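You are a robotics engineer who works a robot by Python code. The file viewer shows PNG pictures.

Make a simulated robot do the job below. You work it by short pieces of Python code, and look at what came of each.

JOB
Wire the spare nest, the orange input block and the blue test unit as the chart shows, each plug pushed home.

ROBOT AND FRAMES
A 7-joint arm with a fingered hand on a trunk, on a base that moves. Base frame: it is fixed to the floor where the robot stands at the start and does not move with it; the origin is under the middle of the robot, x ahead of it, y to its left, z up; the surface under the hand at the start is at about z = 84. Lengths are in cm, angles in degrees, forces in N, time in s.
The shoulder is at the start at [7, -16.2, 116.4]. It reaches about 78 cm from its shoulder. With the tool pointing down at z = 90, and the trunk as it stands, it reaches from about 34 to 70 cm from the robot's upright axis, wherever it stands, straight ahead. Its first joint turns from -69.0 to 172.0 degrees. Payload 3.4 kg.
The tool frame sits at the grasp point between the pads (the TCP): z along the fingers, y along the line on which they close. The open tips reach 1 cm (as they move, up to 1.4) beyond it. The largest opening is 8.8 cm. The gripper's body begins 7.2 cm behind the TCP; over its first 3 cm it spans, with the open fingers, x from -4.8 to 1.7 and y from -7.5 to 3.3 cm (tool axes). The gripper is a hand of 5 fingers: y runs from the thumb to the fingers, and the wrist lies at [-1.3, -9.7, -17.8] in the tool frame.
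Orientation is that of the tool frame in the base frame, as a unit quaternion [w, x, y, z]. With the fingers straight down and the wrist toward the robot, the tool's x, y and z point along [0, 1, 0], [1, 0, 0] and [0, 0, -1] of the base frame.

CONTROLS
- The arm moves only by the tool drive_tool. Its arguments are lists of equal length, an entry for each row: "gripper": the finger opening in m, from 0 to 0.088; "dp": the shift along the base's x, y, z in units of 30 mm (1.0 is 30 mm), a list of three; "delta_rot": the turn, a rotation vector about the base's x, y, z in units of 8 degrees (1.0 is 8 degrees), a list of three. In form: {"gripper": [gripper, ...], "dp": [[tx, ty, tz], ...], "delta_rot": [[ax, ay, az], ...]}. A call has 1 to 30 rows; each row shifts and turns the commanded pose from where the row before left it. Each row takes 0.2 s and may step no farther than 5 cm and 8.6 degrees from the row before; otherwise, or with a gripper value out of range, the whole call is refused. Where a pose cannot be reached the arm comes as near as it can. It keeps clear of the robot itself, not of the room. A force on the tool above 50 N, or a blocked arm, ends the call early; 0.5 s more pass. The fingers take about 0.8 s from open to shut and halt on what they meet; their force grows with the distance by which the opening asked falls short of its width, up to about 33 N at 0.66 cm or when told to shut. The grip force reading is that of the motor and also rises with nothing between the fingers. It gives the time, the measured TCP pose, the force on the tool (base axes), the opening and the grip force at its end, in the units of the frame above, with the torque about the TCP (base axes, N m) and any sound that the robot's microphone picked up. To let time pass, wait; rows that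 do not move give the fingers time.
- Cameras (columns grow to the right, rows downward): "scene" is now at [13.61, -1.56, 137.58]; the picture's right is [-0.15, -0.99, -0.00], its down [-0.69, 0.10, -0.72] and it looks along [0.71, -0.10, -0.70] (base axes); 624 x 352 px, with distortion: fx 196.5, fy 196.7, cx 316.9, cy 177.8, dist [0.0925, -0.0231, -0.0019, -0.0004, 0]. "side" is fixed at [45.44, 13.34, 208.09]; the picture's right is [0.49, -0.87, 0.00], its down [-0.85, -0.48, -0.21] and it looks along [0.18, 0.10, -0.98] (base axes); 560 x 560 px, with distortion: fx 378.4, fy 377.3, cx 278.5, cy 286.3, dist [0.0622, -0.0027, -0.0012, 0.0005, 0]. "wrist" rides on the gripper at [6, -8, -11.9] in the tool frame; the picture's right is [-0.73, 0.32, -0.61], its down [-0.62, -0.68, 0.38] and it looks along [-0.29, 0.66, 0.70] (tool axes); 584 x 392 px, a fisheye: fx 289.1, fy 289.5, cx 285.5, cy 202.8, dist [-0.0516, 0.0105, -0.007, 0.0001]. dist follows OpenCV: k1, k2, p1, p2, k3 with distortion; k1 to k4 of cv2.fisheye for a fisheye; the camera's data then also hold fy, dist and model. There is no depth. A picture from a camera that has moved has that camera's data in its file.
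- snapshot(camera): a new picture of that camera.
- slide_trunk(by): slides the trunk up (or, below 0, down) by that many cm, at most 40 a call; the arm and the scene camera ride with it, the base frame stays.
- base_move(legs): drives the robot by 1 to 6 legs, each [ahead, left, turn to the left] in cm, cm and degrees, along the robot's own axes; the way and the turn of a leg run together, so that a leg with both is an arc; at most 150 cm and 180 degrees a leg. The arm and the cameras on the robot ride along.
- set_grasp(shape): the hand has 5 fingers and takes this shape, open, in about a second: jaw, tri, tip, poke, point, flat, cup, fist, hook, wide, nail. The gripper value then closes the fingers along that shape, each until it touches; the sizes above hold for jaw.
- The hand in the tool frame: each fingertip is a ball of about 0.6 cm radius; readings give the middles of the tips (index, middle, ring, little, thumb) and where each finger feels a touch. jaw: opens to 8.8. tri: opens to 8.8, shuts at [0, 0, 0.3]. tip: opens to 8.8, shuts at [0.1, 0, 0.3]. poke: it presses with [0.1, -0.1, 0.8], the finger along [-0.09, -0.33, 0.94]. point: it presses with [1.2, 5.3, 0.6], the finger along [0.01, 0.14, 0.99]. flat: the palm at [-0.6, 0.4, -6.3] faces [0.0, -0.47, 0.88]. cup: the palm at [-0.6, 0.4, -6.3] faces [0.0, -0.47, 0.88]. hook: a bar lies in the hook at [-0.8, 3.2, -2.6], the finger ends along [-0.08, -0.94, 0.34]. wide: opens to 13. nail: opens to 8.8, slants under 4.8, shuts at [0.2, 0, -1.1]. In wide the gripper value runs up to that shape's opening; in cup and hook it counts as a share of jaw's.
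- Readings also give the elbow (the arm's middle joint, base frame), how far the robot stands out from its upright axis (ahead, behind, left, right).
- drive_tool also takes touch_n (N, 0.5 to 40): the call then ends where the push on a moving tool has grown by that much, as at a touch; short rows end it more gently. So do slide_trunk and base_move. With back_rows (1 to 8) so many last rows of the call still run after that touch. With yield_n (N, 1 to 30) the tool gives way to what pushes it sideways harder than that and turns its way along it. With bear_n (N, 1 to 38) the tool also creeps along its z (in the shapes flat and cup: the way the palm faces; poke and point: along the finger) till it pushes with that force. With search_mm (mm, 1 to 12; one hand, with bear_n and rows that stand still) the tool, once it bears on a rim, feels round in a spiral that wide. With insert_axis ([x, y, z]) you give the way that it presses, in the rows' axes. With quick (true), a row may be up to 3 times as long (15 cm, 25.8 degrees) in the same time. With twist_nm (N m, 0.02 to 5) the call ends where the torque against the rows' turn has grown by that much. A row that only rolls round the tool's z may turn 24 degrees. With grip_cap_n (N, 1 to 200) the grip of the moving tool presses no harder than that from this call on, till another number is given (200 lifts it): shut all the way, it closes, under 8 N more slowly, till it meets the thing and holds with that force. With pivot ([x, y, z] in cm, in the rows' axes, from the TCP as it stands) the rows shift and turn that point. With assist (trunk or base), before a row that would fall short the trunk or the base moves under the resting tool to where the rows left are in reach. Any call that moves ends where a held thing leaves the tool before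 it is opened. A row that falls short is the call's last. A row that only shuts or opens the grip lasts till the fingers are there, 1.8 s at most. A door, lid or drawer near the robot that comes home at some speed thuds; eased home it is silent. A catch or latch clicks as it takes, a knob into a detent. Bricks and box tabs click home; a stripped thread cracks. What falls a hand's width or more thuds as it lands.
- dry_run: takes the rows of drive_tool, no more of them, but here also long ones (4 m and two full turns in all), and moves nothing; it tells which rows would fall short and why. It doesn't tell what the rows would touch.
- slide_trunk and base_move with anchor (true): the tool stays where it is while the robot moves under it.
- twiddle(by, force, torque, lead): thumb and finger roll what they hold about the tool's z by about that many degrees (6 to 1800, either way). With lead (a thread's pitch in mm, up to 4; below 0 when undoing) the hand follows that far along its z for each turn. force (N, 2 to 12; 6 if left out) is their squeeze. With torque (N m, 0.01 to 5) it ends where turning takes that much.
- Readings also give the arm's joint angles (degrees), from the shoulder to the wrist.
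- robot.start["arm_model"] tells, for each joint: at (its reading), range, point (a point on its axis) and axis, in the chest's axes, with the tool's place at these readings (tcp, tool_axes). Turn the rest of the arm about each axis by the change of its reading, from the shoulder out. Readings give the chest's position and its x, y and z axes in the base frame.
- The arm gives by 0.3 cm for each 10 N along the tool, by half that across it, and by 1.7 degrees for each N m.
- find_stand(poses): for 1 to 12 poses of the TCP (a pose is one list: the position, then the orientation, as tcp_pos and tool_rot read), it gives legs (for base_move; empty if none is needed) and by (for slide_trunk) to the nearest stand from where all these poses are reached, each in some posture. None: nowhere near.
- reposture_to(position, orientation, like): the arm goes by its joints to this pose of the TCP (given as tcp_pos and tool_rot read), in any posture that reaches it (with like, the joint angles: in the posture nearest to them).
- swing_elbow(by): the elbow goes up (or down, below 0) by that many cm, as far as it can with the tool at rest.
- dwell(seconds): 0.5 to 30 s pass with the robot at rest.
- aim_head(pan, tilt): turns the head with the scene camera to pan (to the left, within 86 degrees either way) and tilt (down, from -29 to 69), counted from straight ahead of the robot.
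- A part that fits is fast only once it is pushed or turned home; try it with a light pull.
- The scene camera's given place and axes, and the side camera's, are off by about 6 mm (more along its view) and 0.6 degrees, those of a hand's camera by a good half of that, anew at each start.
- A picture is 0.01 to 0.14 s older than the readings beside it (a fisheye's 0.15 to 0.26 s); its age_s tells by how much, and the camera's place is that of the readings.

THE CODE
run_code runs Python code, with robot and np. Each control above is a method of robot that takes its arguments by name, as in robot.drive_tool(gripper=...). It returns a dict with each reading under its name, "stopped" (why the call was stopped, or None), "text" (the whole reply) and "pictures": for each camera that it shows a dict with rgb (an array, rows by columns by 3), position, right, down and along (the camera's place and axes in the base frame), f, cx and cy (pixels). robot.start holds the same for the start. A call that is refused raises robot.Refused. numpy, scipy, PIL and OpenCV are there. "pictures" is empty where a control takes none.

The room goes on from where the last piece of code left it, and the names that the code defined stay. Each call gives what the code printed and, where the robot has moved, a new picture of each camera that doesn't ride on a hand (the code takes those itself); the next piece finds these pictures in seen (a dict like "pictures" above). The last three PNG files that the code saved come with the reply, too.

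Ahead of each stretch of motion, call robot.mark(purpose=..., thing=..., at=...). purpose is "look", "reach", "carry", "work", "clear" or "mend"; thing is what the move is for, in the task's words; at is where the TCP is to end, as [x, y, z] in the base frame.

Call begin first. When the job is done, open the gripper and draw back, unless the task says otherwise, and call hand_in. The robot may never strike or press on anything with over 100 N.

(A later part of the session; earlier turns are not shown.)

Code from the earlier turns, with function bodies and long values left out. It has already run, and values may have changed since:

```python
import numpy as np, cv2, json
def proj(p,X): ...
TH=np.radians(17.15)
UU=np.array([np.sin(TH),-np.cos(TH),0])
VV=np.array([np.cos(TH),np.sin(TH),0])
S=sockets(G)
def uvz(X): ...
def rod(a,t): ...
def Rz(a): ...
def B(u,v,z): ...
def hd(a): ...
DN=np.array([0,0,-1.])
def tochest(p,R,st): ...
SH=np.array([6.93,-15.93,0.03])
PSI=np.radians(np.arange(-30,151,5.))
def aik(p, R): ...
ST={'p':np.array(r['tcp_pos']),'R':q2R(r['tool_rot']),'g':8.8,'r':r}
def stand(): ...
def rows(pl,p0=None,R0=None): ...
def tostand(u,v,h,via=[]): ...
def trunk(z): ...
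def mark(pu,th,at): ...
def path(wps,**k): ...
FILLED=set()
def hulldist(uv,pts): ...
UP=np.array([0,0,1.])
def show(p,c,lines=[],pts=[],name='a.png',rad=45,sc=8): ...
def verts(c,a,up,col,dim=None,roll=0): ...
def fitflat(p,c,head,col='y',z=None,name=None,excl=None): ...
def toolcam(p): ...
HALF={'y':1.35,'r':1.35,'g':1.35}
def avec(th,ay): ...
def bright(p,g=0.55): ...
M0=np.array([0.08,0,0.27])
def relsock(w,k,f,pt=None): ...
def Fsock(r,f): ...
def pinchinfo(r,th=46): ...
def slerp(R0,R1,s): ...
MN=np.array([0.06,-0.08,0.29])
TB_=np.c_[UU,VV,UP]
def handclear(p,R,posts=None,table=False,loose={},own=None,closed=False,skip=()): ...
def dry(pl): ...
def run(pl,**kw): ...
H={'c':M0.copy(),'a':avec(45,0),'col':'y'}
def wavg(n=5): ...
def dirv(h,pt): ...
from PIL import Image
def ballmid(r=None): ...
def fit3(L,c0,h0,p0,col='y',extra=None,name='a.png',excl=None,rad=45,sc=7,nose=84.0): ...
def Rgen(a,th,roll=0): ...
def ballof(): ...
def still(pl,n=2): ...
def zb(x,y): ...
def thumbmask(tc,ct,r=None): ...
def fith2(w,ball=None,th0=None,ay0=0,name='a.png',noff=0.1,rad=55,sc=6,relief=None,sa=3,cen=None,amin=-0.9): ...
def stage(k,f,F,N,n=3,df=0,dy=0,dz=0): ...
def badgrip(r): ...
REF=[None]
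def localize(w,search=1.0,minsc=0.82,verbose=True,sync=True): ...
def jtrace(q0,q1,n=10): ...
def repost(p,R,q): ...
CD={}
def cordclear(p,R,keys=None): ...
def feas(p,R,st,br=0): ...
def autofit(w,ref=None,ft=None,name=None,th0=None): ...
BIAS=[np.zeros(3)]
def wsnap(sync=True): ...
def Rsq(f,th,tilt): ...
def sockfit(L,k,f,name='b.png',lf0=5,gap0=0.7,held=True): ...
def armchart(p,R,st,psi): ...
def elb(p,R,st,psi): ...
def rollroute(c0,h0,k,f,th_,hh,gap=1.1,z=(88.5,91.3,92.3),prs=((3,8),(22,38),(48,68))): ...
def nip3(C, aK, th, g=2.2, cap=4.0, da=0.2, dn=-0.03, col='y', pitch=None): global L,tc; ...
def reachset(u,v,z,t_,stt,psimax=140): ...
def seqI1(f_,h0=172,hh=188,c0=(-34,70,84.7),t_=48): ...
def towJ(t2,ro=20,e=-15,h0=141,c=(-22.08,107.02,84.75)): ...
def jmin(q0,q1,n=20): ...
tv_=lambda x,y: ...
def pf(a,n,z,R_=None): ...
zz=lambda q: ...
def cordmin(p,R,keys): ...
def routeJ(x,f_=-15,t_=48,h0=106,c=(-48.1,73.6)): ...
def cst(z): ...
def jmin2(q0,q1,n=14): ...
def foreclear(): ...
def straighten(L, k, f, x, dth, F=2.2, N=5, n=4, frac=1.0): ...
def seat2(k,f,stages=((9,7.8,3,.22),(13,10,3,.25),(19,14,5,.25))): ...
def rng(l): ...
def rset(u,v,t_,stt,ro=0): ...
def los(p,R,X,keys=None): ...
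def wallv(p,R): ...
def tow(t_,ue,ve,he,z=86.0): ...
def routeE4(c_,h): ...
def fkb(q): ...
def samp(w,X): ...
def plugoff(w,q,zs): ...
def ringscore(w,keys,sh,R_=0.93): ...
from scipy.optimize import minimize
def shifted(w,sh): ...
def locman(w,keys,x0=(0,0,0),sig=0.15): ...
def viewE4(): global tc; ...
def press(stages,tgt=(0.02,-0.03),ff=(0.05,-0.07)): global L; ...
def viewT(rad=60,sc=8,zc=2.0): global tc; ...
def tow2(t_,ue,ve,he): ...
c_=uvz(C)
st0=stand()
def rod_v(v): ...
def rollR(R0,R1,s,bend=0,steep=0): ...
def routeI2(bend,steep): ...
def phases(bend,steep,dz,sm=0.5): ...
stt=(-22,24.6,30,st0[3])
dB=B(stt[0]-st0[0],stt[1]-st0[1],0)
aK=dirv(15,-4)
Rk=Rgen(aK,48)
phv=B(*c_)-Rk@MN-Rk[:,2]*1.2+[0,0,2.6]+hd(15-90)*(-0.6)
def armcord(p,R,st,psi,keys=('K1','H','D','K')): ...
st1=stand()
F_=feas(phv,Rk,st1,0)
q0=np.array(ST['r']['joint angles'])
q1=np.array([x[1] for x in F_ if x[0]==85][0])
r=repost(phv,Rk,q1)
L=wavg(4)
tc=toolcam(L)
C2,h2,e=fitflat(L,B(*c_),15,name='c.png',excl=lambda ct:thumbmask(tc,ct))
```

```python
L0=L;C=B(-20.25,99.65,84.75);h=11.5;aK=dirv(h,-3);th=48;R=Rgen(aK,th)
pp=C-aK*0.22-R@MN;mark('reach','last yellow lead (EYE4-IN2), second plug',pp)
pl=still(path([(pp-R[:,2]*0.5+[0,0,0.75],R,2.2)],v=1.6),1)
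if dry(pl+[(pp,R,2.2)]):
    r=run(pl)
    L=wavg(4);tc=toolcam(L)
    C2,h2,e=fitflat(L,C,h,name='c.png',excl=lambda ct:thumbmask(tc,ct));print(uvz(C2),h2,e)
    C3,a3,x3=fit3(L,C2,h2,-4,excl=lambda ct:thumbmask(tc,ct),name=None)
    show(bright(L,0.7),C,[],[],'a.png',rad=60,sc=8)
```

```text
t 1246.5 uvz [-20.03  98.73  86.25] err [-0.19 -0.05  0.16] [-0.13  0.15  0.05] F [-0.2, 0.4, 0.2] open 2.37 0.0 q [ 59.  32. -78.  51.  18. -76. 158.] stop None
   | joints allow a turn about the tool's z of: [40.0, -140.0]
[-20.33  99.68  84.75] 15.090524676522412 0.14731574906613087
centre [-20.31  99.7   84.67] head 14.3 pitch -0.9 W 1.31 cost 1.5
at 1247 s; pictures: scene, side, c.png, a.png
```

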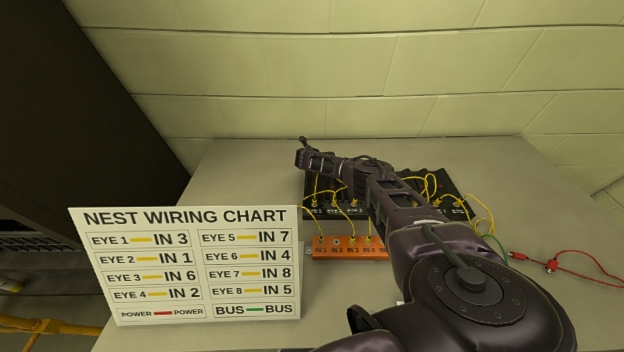

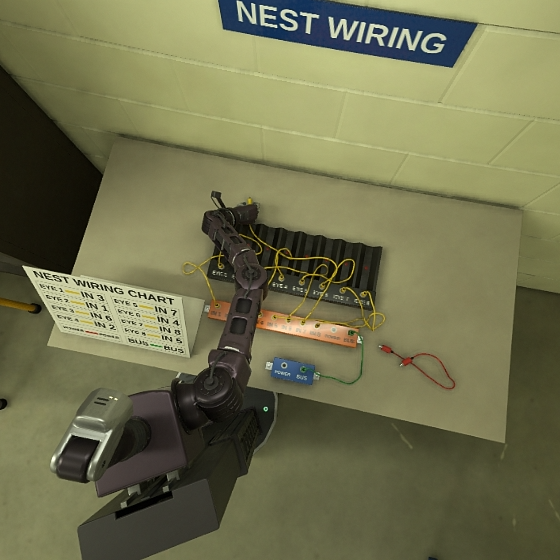

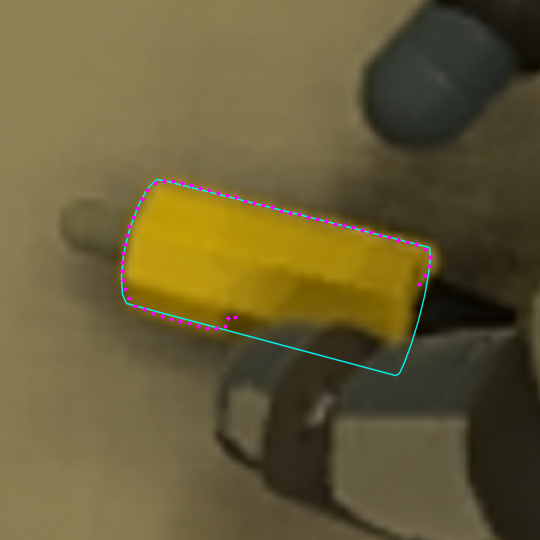

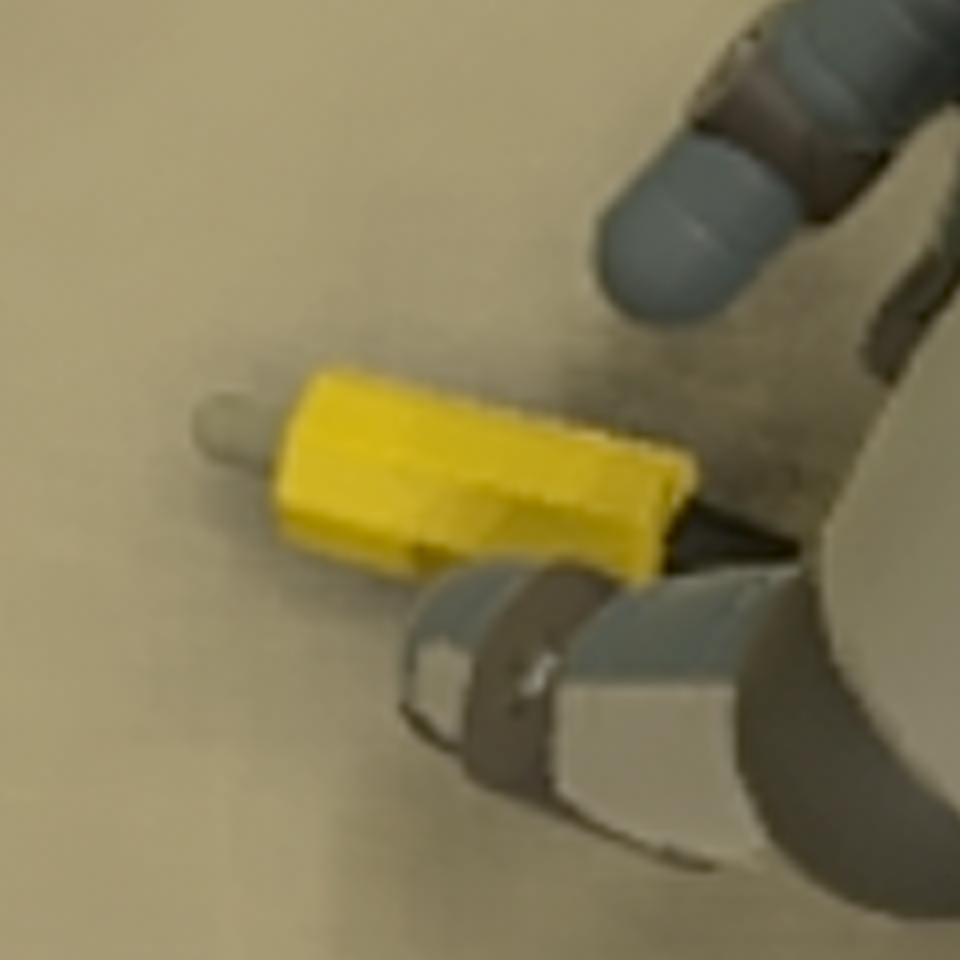

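```python
C=B(-20.32,99.69,84.68);h=14.2;R=Rgen(dirv(h,-1),th);mc=np.array([0.06,-0.08,0.3]);pp=C-hd(h)*0.25-R@mc;g=2.2
ST['p']=L['t'].copy();ST['R']=L['Rt'].copy()
mark('reach','last yellow lead (EYE4-IN2), second plug',pp)
r=run([(pp+[0,0,0.5],R,g),(pp+[0,0,0.1],R,g),(pp+[0,0,0.1],R,g)],touch_n=3)
L=wsnap();d=L['t']+L['Rt']@mc-(C-hd(h)*0.25);print('rel',uvz(d));d[2]=0;p1=ST['p']-d*0.8
r=run([(p1,R,g)]+[(p1,R,0)]*3,bear_n=2.2,insert_axis=[0,0,-1],grip_cap_n=4.2);pinchinfo(r,th)
r=run([(ST['p']+[0,0,0.7],ST['R'],0)]*3,grip_cap_n=4.2);pinchinfo(r,th);print(badgrip(r))
L=wavg(3);tc=toolcam(L);show(bright(tc,0.75),M0+avec(46,0)*1.2,[],[],'b.png',rad=55,sc=8)
```

```text
t 1247.5 uvz [-20.09  99.21  84.98] err [-0.02 -0.04  0.01] [-0.03  0.28 -0.  ] F [0.6, -0.3, 1.3] open 2.37 0.1 q [ 58.  32. -78.  49.  16. -71. 159.] stop None
   | touch: [-, -, -, -, [-0.51, -1.91, 1.05]]
   | joints allow a turn about the tool's z of: [40.0, -130.0]
rel [-0.08  0.05  0.11]
t 1249.3 uvz [-20.04  99.23  85.06] err [ 0.02 -0.1   0.08] [-0.14 -0.12 -0.08] F [1.0, -0.4, 3.0] open 0.68 4.4 q [ 57.  32. -78.  49.  16. -71. 159.] stop None
   | mean force: [0.57, -0.14, 2.15]
   | touch: [[-0.18, 0.96, 0.64], -, -, -, [-0.11, -0.69, 0.43]]
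   | joints allow a turn about the tool's z of: [50.0, -130.0]
   index centre f 0.09 y 1.18 a 0.09 contact-centre f 0.36 y -0.22 a -0.04
   thumb centre f 0.03 y -1.09 a 0.09 contact-centre f 0.22 y 0.40 a -0.12
t 1250.2 uvz [-20.14  99.4   85.73] err [ 0.13  0.14 -0.03] [0.15 0.26 0.1 ] F [-1.0, -0.3, -0.2] open 0.74 2.9 q [ 58.  33. -78.  51.  16. -72. 159.] stop None
   | mean force: [0.09, -0.26, -0.13]
   | touch: [[-0.06, 0.81, 0.43], -, -, -, [0.1, -0.6, 0.32]]
   | joints allow a turn about the tool's z of: [50.0, -130.0]
   index centre f 0.11 y 1.16 a -0.01 contact-centre f 0.10 y -0.35 a 0.01
   thumb centre f 0.03 y -1.09 a 0.09 contact-centre f -0.00 y 0.49 a -0.04
False
at 1250 s; pictures: scene, side, b.png
```

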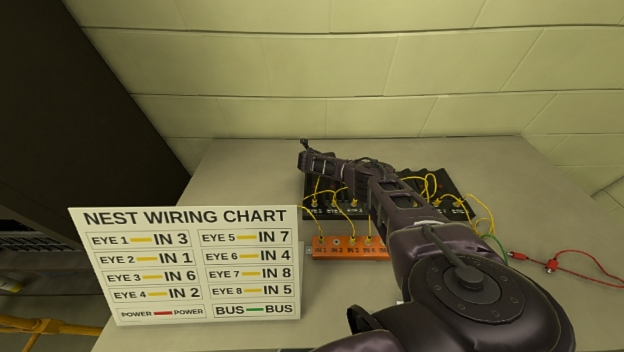

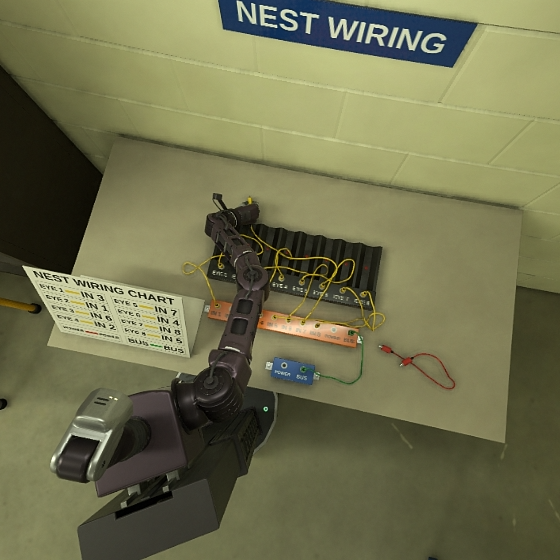

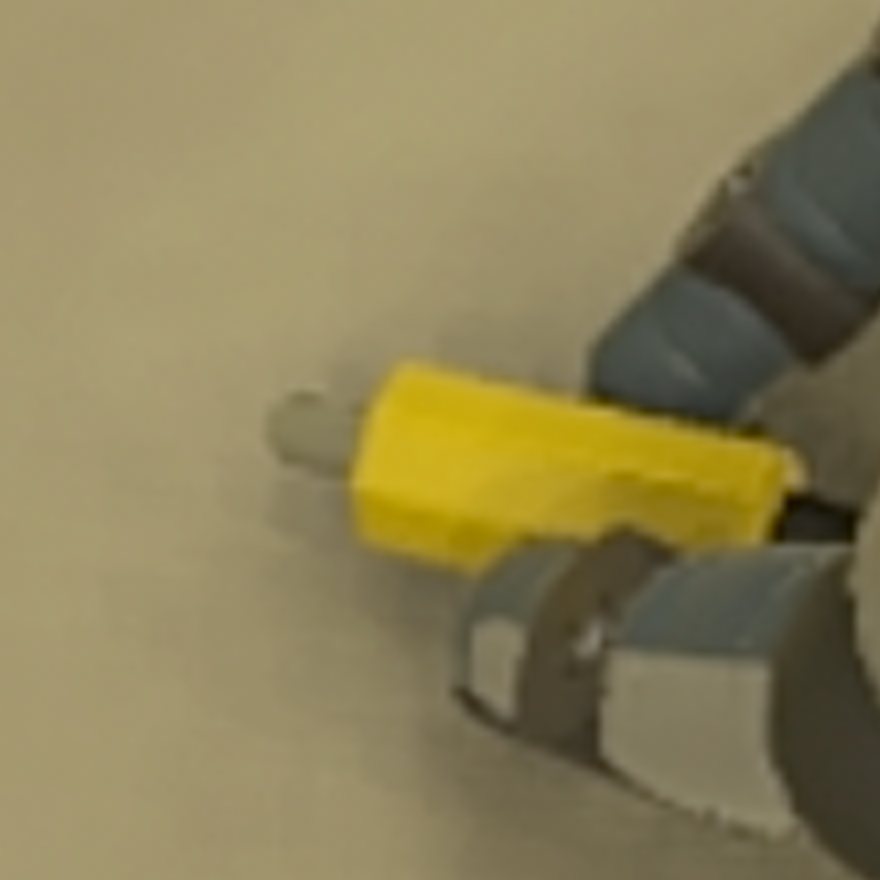

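```python
H.update(c=ballmid()+avec(48,0)*0.22,a=avec(48,0),col='y')
x=fith2(L,ball=zb(303,429),noff=0.05);Href=(H['c'].copy(),H['a'].copy())
k='I2';f=14;c_=uvz(C);R0=ST['R'].copy();R1=Rsq(f,x[3],0);dz=10
w1,w2=phases(12,24,dz)
w2=w2[:-1];ph=S[k]+[0,0,1.2]-R1@ballof()+hd(f)*0.1
p1=still(path([w_+(0,) for w_ in w1[1:]],v=3.5,w=8.4,blend=2),0)
p2=still(path([w_+(0,) for w_ in w2[1:]]+[(ph+[0,0,0.4],R1,0),(ph,R1,0)],p0=w2[0][0],R0=w2[0][1],g0=0,v=3.5,w=8.4,blend=2),1)
full=p1+[(a_-[0,0,dz],b_,g_) for a_,b_,g_ in p2];print(len(p1),len(p2))
st_=int(np.ceil(len(full)/30));print(robot.dry_run(**rows(full[::-1][::st_][::-1]))['text'])
print([cordclear(a_,b_,['K1','H','D','K','A1','J','J2']) for a_,b_,_ in p1+p2])
```

```text
in hand c [ 0.17 -0.03  0.61] theta 47.5 ay -1.8 W 1.31 cost 2.7 along 0.25
15 17
every row is in reach
fingertips at the last pose, as now bent (base frame): [[53.5, 36.6, 80.4], [51.4, 33.8, 84.3], [52.0, 33.8, 85.7], [52.3, 34.0, 86.7], [54.5, 34.6, 80.4]]
[[], [('K1', 'wrist', 0.0)], [('K1', 'wrist', -0.8)], [('K1', 'wrist', -1.2)], [('K1', 'wrist', -1.0)], [('K1', 'wrist', -0.2)], [], [], [], [], [], [], [], [], [], [], [], [], [], [], [], [], [], [], [], [], [], [], [], [], [], []]
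at 1250 s; pictures: scene, side, a.png
```

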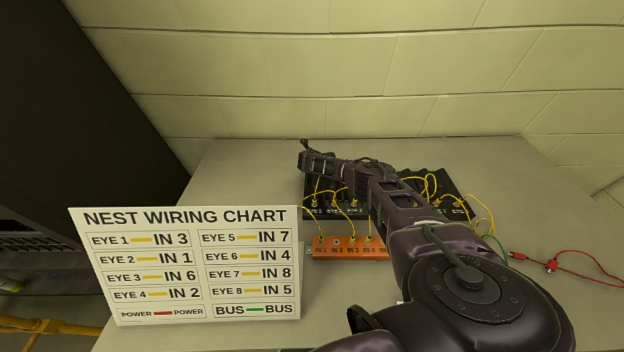

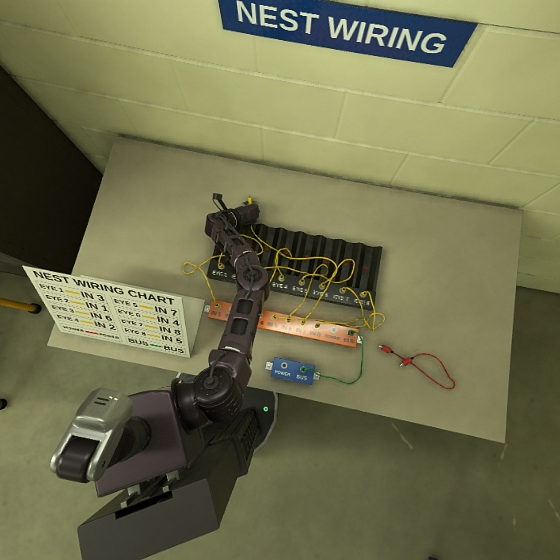

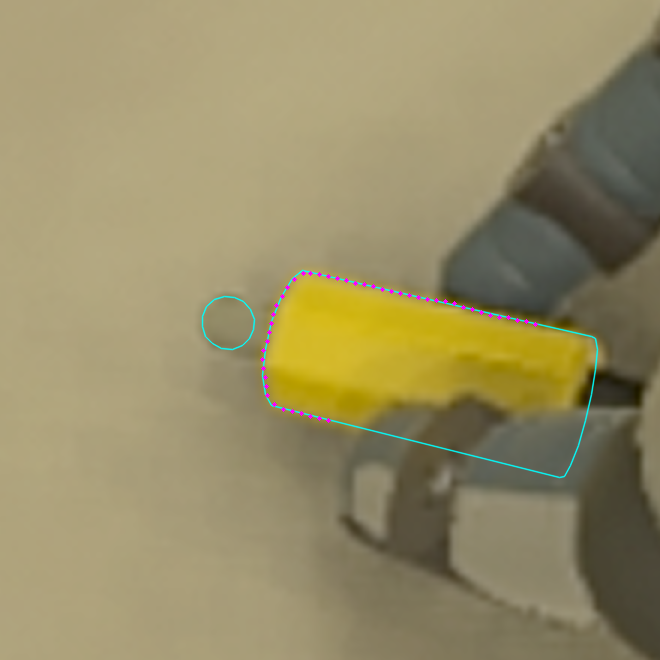

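```python
mk=lambda W:[(B(u,v,z)-rollR(R0,R1,s,12,24)@M0,rollR(R0,R1,s,12,24)) for u,v,z,s in W]
w1=mk([(c_[0],c_[1]-0.2,88.6,0.02),(-18.5,99,91,0.2),(-14,96,90.8,0.5)])
p1=path([w_+(0,) for w_ in w1],v=3.5,w=8.4,blend=2)
print([cordclear(a_,b_,['K1']) for a_,b_,_ in p1])
mark('carry','last yellow lead, second plug to IN2',ph)
if dry(p1):
    r=run(p1,grip_cap_n=4.4);pinchinfo(r,th)
    if not badgrip(r) and not r['stopped']:
        r=trunk(stand()[3]+9.5)
        w2=mk([(-14,87,99.5,0.7),(-14.5,77,99,0.88),(-16.6,67,96.5,1),(-17.9,62.2,92.5,1)])
        p2=still(path([w_+(0,) for w_ in w2]+[(ph+[0,0,0.4],R1,0),(ph,R1,0)],v=3.5,w=8.4,blend=2),1)
        if not badgrip(r) and dry(p2):
            r=run(p2,grip_cap_n=4.4);pinchinfo(r,th)
REF[0]=None;SV=[]
L=localize(wsnap(False),minsc=0.75);tc=toolcam(L);ok,c,a,s=autofit(L);print(ok,s.cost,s.x,badgrip(r))
if ok: H['c'],H['a']=c,a
print('ball',relsock(L,k,f,ballof()))
Image.fromarray(cv2.resize(bright(L,0.7)['rgb'],None,fx=2,fy=2,interpolation=cv2.INTER_CUBIC)).save('b.png')
V=proj(tc,verts(H['c'],H['a'],np.cross(H['a'],[0,1.,0]),'y'))
show(bright(L,0.6),S[k]+[0,0,2],[hulldist(V,np.zeros((1,2)))[1]],[proj(L,S[k]),proj(tc,ballof())],'a.png',rad=55,sc=8)
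```

```text
[[], [], [], [('K1', 'wrist', 0.1)], [('K1', 'wrist', 0.3)], [], [], [], [], [], [], [], [], [], []]
t 1253.7 uvz [-13.77  95.74  91.  ] err [-0.17 -0.17 -0.05] [ 0.26  0.61 -0.32] F [0.9, -1.2, -0.1] open 0.74 2.4 q [  73.   68. -104.   79.   11.  -13.   87.] stop None
   | touch: [[-0.08, 0.82, 0.38], -, -, -, [0.05, -0.55, 0.31]]
   | joints allow a turn about the tool's z of: [140.0, -70.0]
   index centre f 0.11 y 1.16 a -0.01 contact-centre f 0.08 y -0.34 a -0.04
   thumb centre f 0.03 y -1.09 a 0.09 contact-centre f 0.02 y 0.54 a -0.09
t 1255.5 uvz [-13.83  95.84 100.43] err [0. 0. 0.] [0. 0. 0.] F [0.5, 1.0, 0.2] open 0.74 3.2 q [  73.   68. -105.   79.    9.  -13.   89.] stop None
   | touch: [[0.02, 0.76, 0.4], -, -, -, [0.12, -0.62, 0.31]]
t 1259.9 uvz [-18.1   62.    90.59] err [ 0.05  0.2  -0.13] [-0.04 -0.3   0.24] F [-0.2, -0.6, 0.0] open 0.74 3.0 q [-29.  65. -32. 124. -48. -20.  26.] stop None
   | touch: [[0.02, 0.83, 0.48], -, -, -, [0.1, -0.54, 0.3]]
   | joints allow a turn about the tool's z of: [50.0, -100.0]
   index centre f 0.11 y 1.16 a -0.01 contact-centre f 0.08 y -0.33 a 0.10
   thumb centre f 0.03 y -1.09 a 0.09 contact-centre f -0.02 y 0.55 a -0.06
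rings ['I2'] letters 0 shift uvz [-0.08 -0.19 -0.08] rot [ 0.    0.01 -0.  ] rms px 0.03
True 4.85067862769354 [10.69  0.42  0.05  0.01 -0.02  1.3 ] False
ball [-0.28  0.3   0.96]
at 1260 s; pictures: scene, side, b.png, a.png
```

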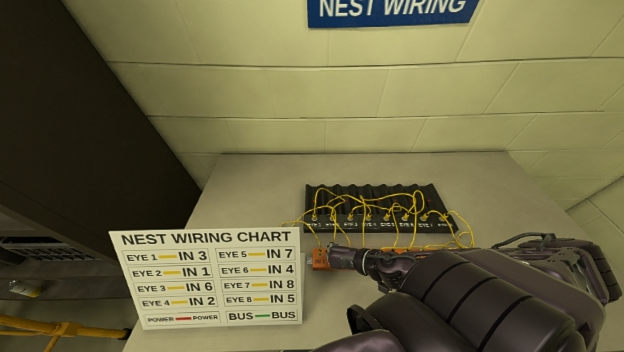

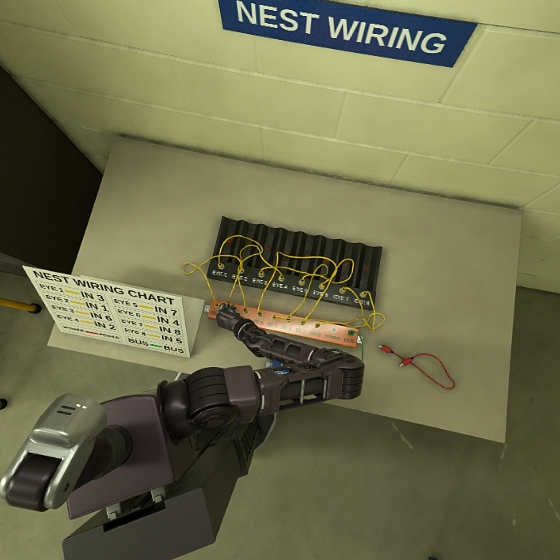

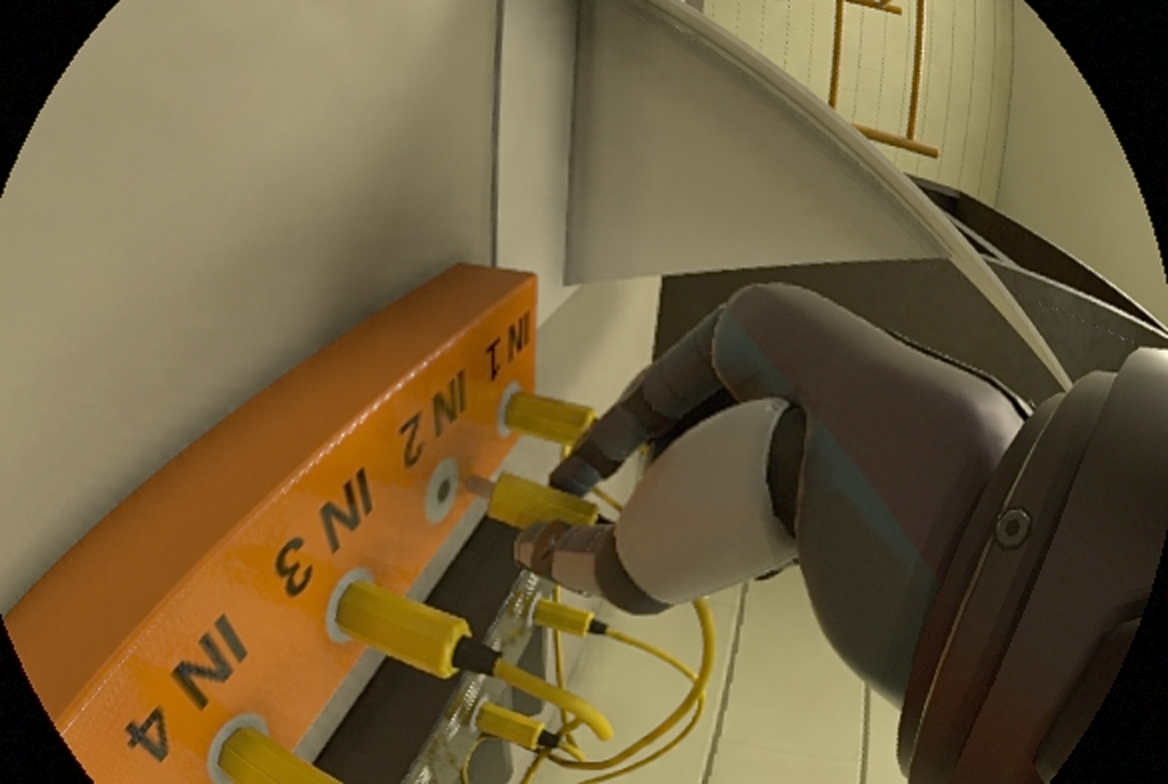

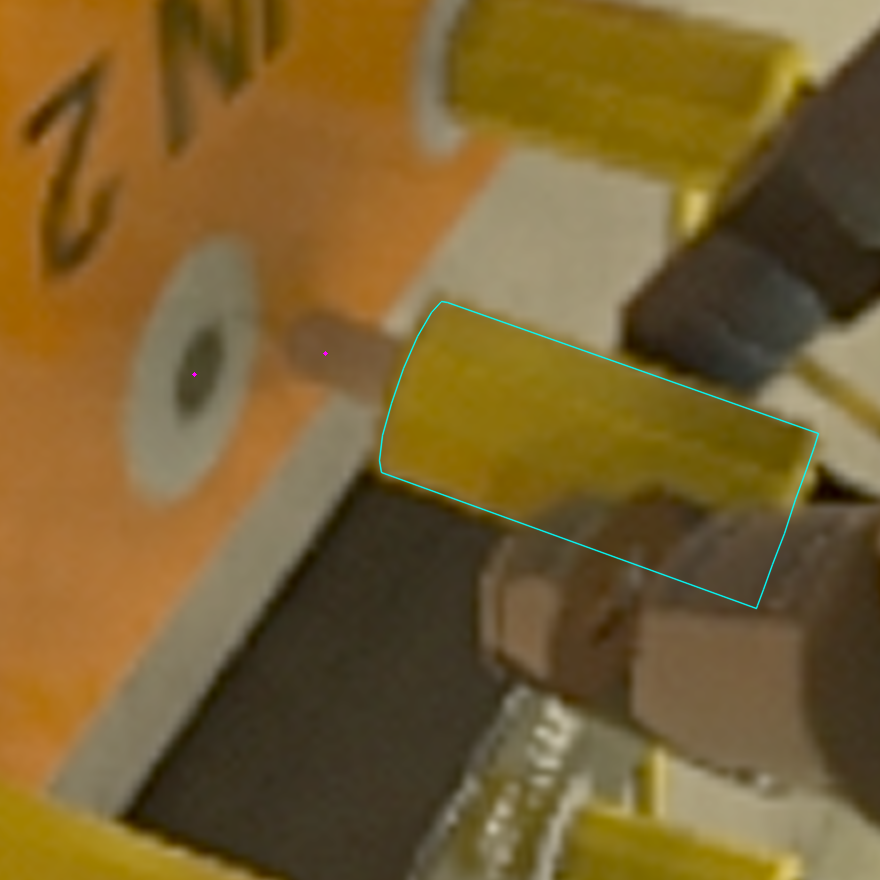

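```python
def ringscore(w,keys,sh,R_=0.93):
    tot=0
    for q in keys:
        g=np.mgrid[-1.3:1.31:0.06,-1.3:1.31:0.06].reshape(2,-1).T;rr=np.hypot(*g.T);X=S[q]-sh+g[:,:1]*UU+g[:,1:]*VV;c=samp(w,X)
        yel=(((c[:,0]+c[:,1])/2-c[:,2])/(c.sum(1)/3+25)>0.42)&(c[:,1]>0.7*c[:,0]);ok=~yel&(rr<1.3);m=((rr<R_)&(rr>0.42)).astype(float)
        if q in FILLED and q[0]!='E':
            d=w['position']-S[q];d=uvz(d)[:2];d/=np.linalg.norm(d);al=g@d;la=np.abs(g@[d[1],-d[0]]);ok&=~((rr<0.72)|((al<0)&(la<0.75)))
        if ok.sum()<60: return np.nan
        tot+=np.corrcoef(m[ok],c[ok,2])[0,1]
    return tot
Lr=wavg(3)
for q in ('I1','I2','I3','I4'):
    o=minimize(lambda x:-ringscore(Lr,[q],B(x[0],x[1],0)),[0,-0.2],method='Nelder-Mead',options=dict(xatol=0.005,initial_simplex=[[0,-0.2],[0.1,-0.2],[0,-0.1]]));print(q,o.x,-o.fun,uvz(S[q]-Lr['position']).round(1))
L=locman(Lr,['I1','I2','I3','I4'],x0=(-0.08,-0.19,-0.08),sig=0.3);tc=toolcam(L);print('ball',relsock(L,k,f,ballof()),'pinch',relsock(L,k,f,ballmid()))
for q,zs in (('I1',(0.6,1.2)),('I3',(0.6,1.2)),('E2',(0.6,1.2)),('E3',(0.6,1.2))): print(q,*plugoff(L,q,zs))
ims=[]
for q in ['I1','I2','I3','I4']:
    V=proj(L,verts(S[q]+[0,0,1.4],DN,VV,'y')) if q!=k else proj(tc,verts(H['c'],H['a'],np.cross(H['a'],[0,1.,0]),'y'))
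    ims.append(cv2.resize(show(bright(L,0.6),S[q]+[0,0,0.6],[proj(L,[S[q]+0.9*hd(a) for a in range(0,361,15)]),hulldist(V,np.zeros((1,2)))[1]],[proj(L,S[q])],None,rad=36,sc=7),(500,500)))
Image.fromarray(np.vstack([np.hstack(ims[:2]),np.hstack(ims[2:])])).save('a.png')
```

```text
I1 [ 0.2  -0.31] 0.8695334654037938 [-15.2  10.4  -7.1]
I2 [ 0.07 -0.29] 0.8712916682972416 [-10.6  10.4  -7.1]
I3 [-0.08 -0.27] 0.9210437395829434 [-6.  10.4 -7.1]
I4 [-0.15 -0.23] 0.8771885513199138 [-1.4 10.4 -7.1]
shift [-0.2  -0.03 -0.18] score [np.float64(0.85), np.float64(0.87), np.float64(0.93), np.float64(0.85)]
ball [-0.1   0.38  0.86] pinch [0.18 0.51 3.14]
I1 [0.57 0.82 0.  ] [(0.6, np.float64(-0.25), np.float64(1.99)), (1.2, np.float64(0.03), np.float64(1.32))]
I3 [0.87 0.49 0.  ] [(0.6, np.float64(-0.15), np.float64(1.85))]
E2 [0.92 0.4  0.  ] [(0.6, np.float64(0.04), np.float64(1.52)), (1.2, np.float64(0.05), np.float64(1.46))]
E3 [0.99 0.15 0.  ] []
at 1260 s; pictures: a.png
```

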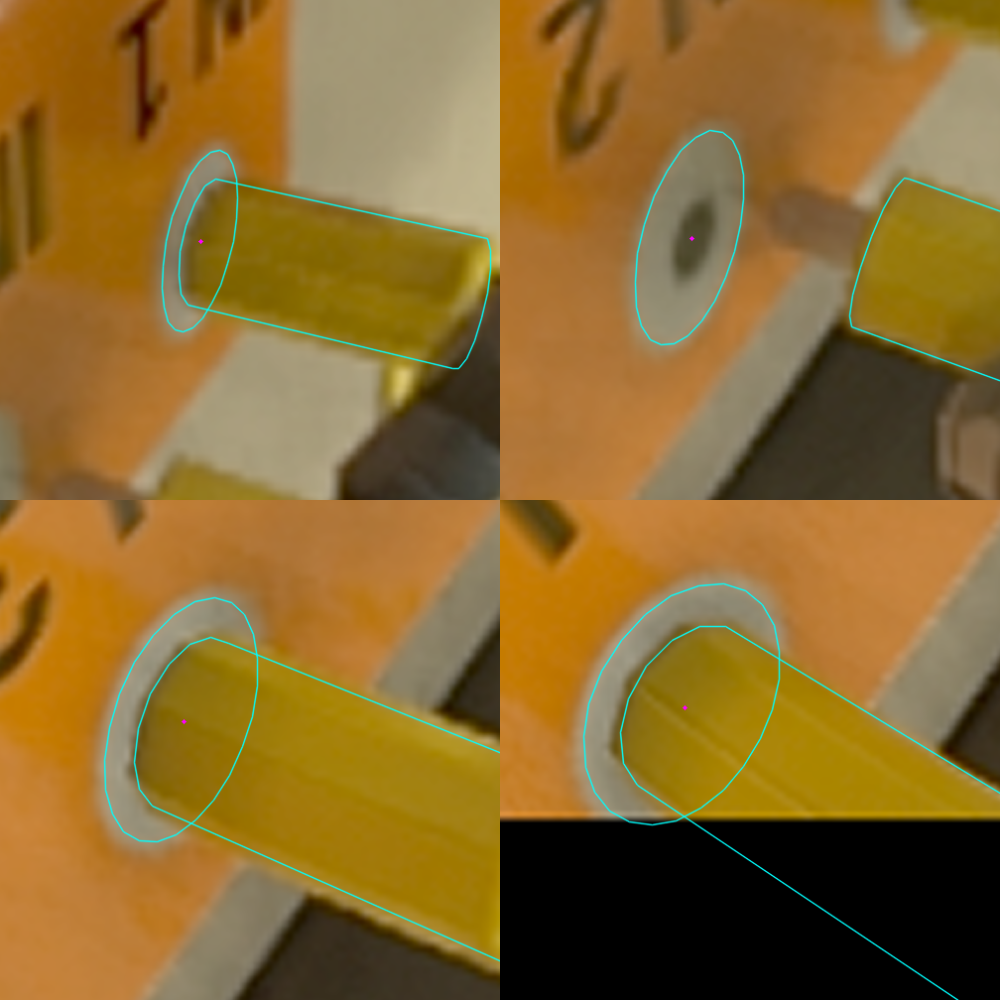

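```python
BIAS[0]=B(-0.2,-0.03,-0.18);KEYS=['I1','I2','I3']
def viewK(n=3,fit=False,rad=48,sc=10):
    global tc
    L=wavg(n);L=locman(L,[q for q in KEYS if np.isfinite(ringscore(L,[q],np.zeros(3)))],sig=0.15);tc=toolcam(L);ST['p']=L['t'].copy();ST['R']=L['Rt'].copy()
    if fit:
        ok,c,a,s=autofit(L);print('fit',ok,round(s.cost,1),s.x)
        if ok: H['c'],H['a']=c,a
        aw=L['Rt']@H['a'];print('lean f %.0f y %.0f'%(-np.degrees(np.arcsin(aw@hd(f))),-np.degrees(np.arcsin(aw@hd(f+90)))))
    print('F',Fsock(ST['r'],f),'model ball',relsock(L,k,f,ballof()),'pinch',relsock(L,k,f,ballmid()))
    V=proj(tc,verts(H['c'],H['a'],np.cross(H['a'],[0,1.,0]),H['col'])) if fit else proj(L,verts(S[k]+[0,0,HALF[H['col']]],DN,VV,H['col']))
    show(bright(L,0.55),S[k]+[0,0,1.3],[hulldist(V,np.zeros((1,2)))[1],proj(L,[S[k]+0.9*hd(a) for a in range(0,361,15)])],[proj(L,S[k]+np.outer([0,0.25,0.5,0.75],UP))],'a.png',rad=rad,sc=sc);return L
viewE4=viewK
ST['p']=L['t'].copy();ST['R']=L['Rt'].copy();b=ballof();Rn=rod(hd(f+90),np.radians(-3.5))@ST['R'];pn=S[k]+[0,0,0.42]+hd(f)*0.02-Rn@b
mark('work','put the plug into IN2',pn)
r=run([((ST['p']+pn)/2+[0,0,0.08],slerp(ST['R'],Rn,0.6),0),(pn,Rn,0),(pn,Rn,0)],grip_cap_n=4.4);pinchinfo(r,th)
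L=viewK(2,fit=True)
```

```text
t 1260.8 uvz [-17.61  61.88  90.31] err [-0.06 -0.4   0.36] [0.08 0.13 0.08] F [0.6, 0.2, 0.0] open 0.74 3.4 q [-35.  61. -27. 122. -57. -17.  29.] stop None
   | touch: [[0.03, 0.87, 0.44], -, -, -, [-0.03, -0.62, 0.28]]
   | joints allow a turn about the tool's z of: [10.0, -90.0]
   index centre f 0.11 y 1.16 a -0.01 contact-centre f 0.05 y -0.29 a 0.08
   thumb centre f 0.03 y -1.09 a 0.09 contact-centre f 0.06 y 0.47 a -0.17
shift [-0.08  0.02 -0.12] score [np.float64(0.83), np.float64(0.79), np.float64(0.91)]
fit True 6.4 [12.38  0.54  0.06  0.01 -0.02  1.28]
lean f 9 y 1
F [ 0.62 -0.14  0.  ] model ball [-0.1  -0.    0.44] pinch [0.11 0.12 2.74]
at 1261 s; pictures: scene, side, a.png
```

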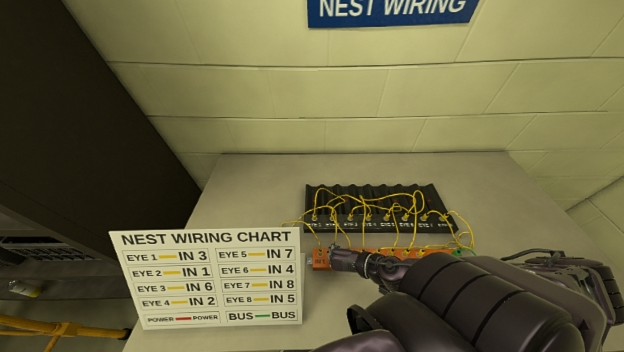

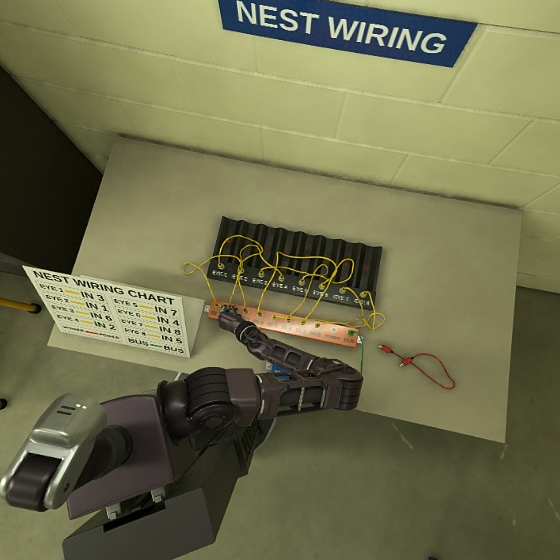

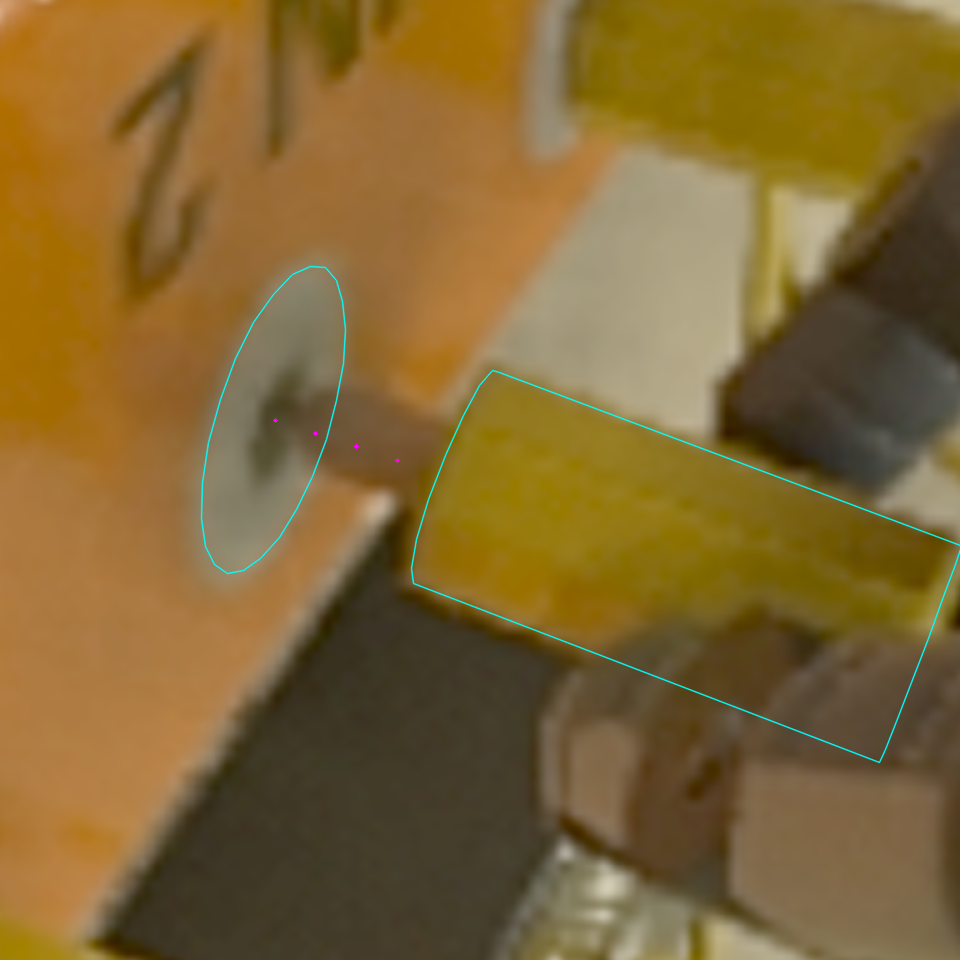

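```python
BIAS[0]=B(-0.25,-0.02,-0.24)
mark('work','put the plug into IN2',ST['p']-[0,0,0.35])
r=stage(k,f,2,4.6,dz=0.3,df=0.11,dy=-0.02);L=viewK();c,a,x=sockfit(L,k,f,gap0=0.78,lf0=8)
```

```text
t 1262.0 uvz [-17.79  62.12  89.8 ] err [ 0.04 -0.15  0.12] [ 0.08 -0.14  0.01] F [0.9, 0.9, 2.6] open 0.76 2.8 q [-34.  60. -27. 121. -58. -16.  29.] stop None
   | mean force: [0.28, 0.21, 1.35]
   | touch: [[0.01, 0.8, 0.37], -, -, -, [0.03, -0.65, 0.25]]
   | joints allow a turn about the tool's z of: [40.0, -100.0]
   index centre f 0.11 y 1.16 a -0.01 contact-centre f 0.01 y -0.36 a 0.02
   thumb centre f 0.04 y -1.15 a -0.12 contact-centre f -0.02 y 0.50 a 0.07
shift [-0.    0.1   0.06] score [np.float64(0.82), np.float64(0.77), np.float64(0.91)]
F [0.35 0.03 1.35] model ball [0.13 0.05 0.1 ] pinch [0.34 0.14 2.51]
lean f 13.3 y 3.5 gap 0.82 | plug axis off pinch f 0.25 y -0.01, centre ahead 0.35 cost 8.2
at 1262 s; pictures: scene, side, a.png, b.png
```

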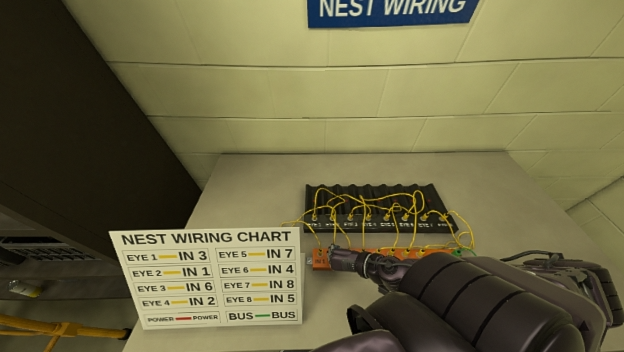

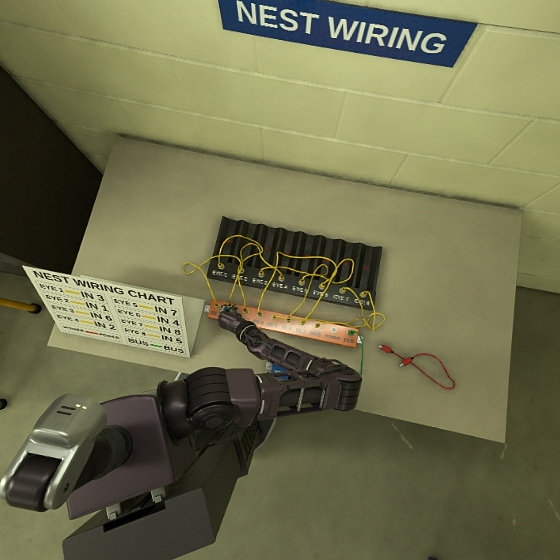

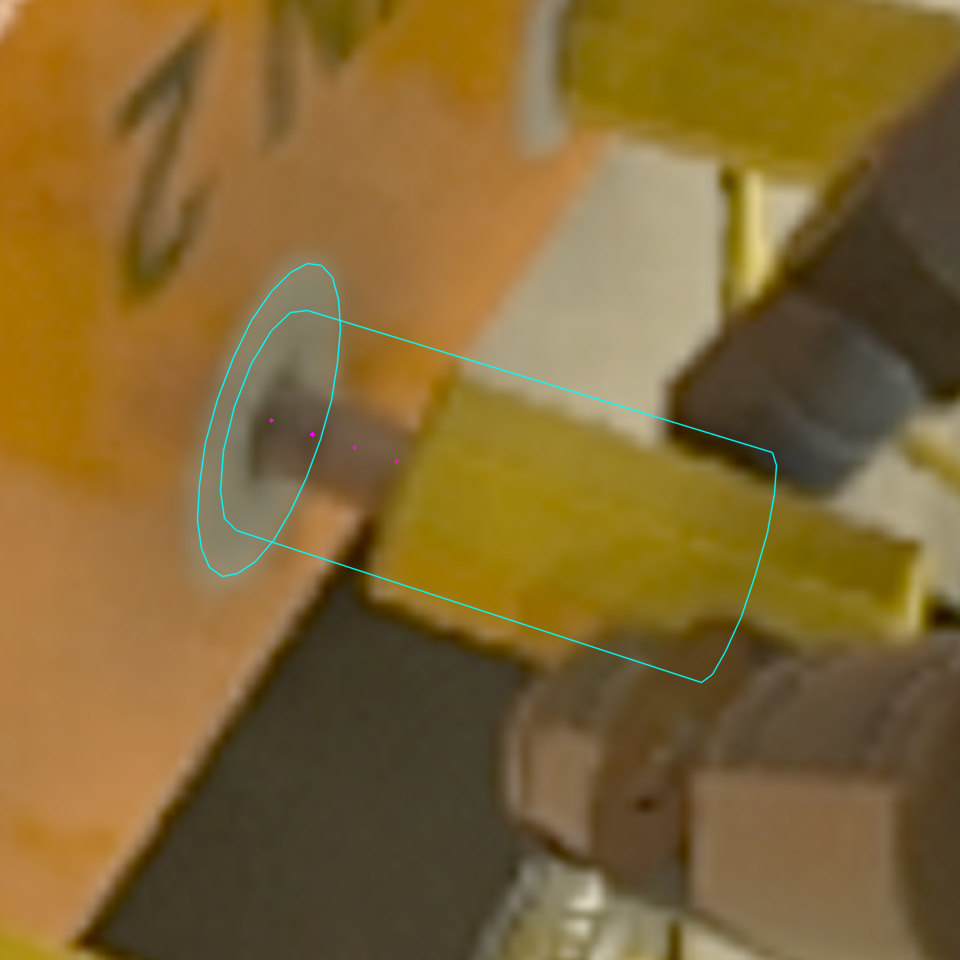

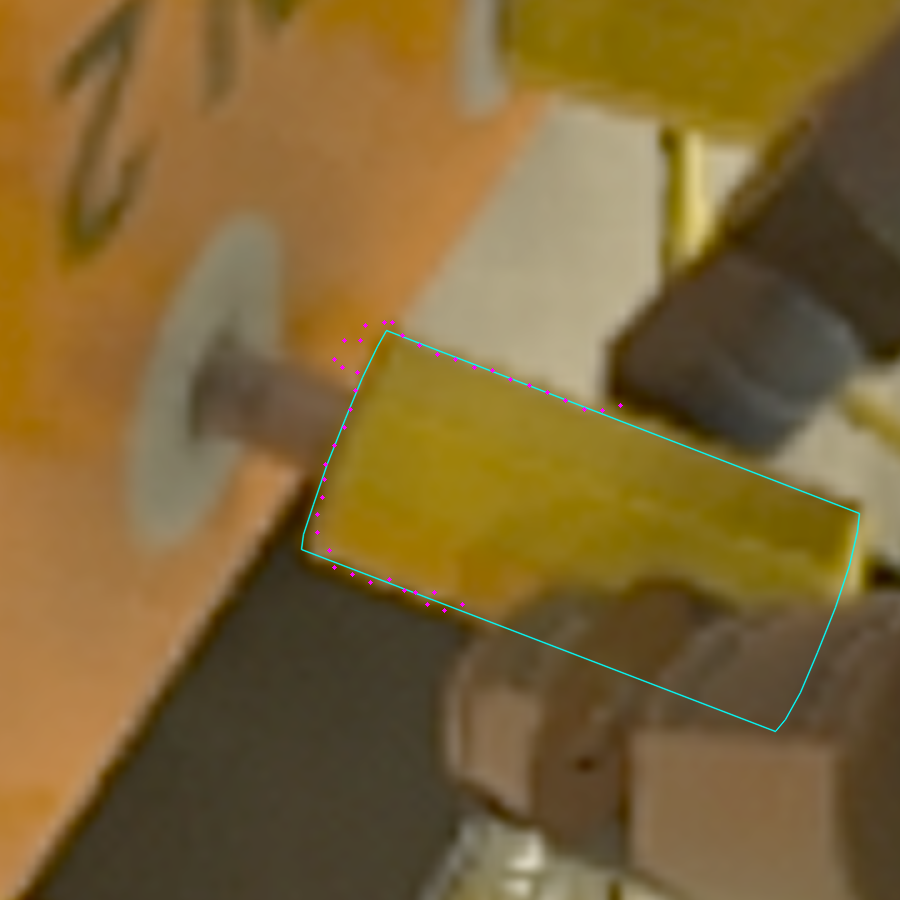

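```python
mark('work','put the plug into IN2',ST['p'])
r=straighten(L,k,f,[11.5,3],0.5,frac=0.9)
L=viewK();c,a,x=sockfit(L,k,f,gap0=0.78,lf0=2)
```

```text
shift -0.43 -0.11 chart (9.6, 'imcp')
t 1263.6 uvz [-17.58  61.67  89.88] err [-0.06 -0.29  0.21] [-0.16  0.05 -0.03] F [0.0, 1.0, 1.7] open 0.81 3.1 q [-36.  59. -25. 121. -60. -16.  29.] stop None
   | touch: [[0.01, 0.7, 0.4], -, -, -, [0.03, -0.62, 0.34]]
   | joints allow a turn about the tool's z of: [10.0, -90.0]
   index centre f 0.11 y 1.16 a -0.01 contact-centre f 0.03 y -0.46 a 0.04
   thumb centre f 0.02 y -1.06 a -0.07 contact-centre f 0.06 y 0.44 a 0.08
shift [ 0.04 -0.01 -0.05] score [np.float64(0.83), np.float64(0.69), np.float64(0.91)]
F [0.52 0.86 1.7 ] model ball [-0.4  -0.07  0.1 ] pinch [-0.21  0.06  2.49]
lean f 2.7 y 1.6 gap 0.75 | plug axis off pinch f 0.34 y -0.01, centre ahead 0.38 cost 11.3
at 1264 s; pictures: scene, side, a.png, b.png
```

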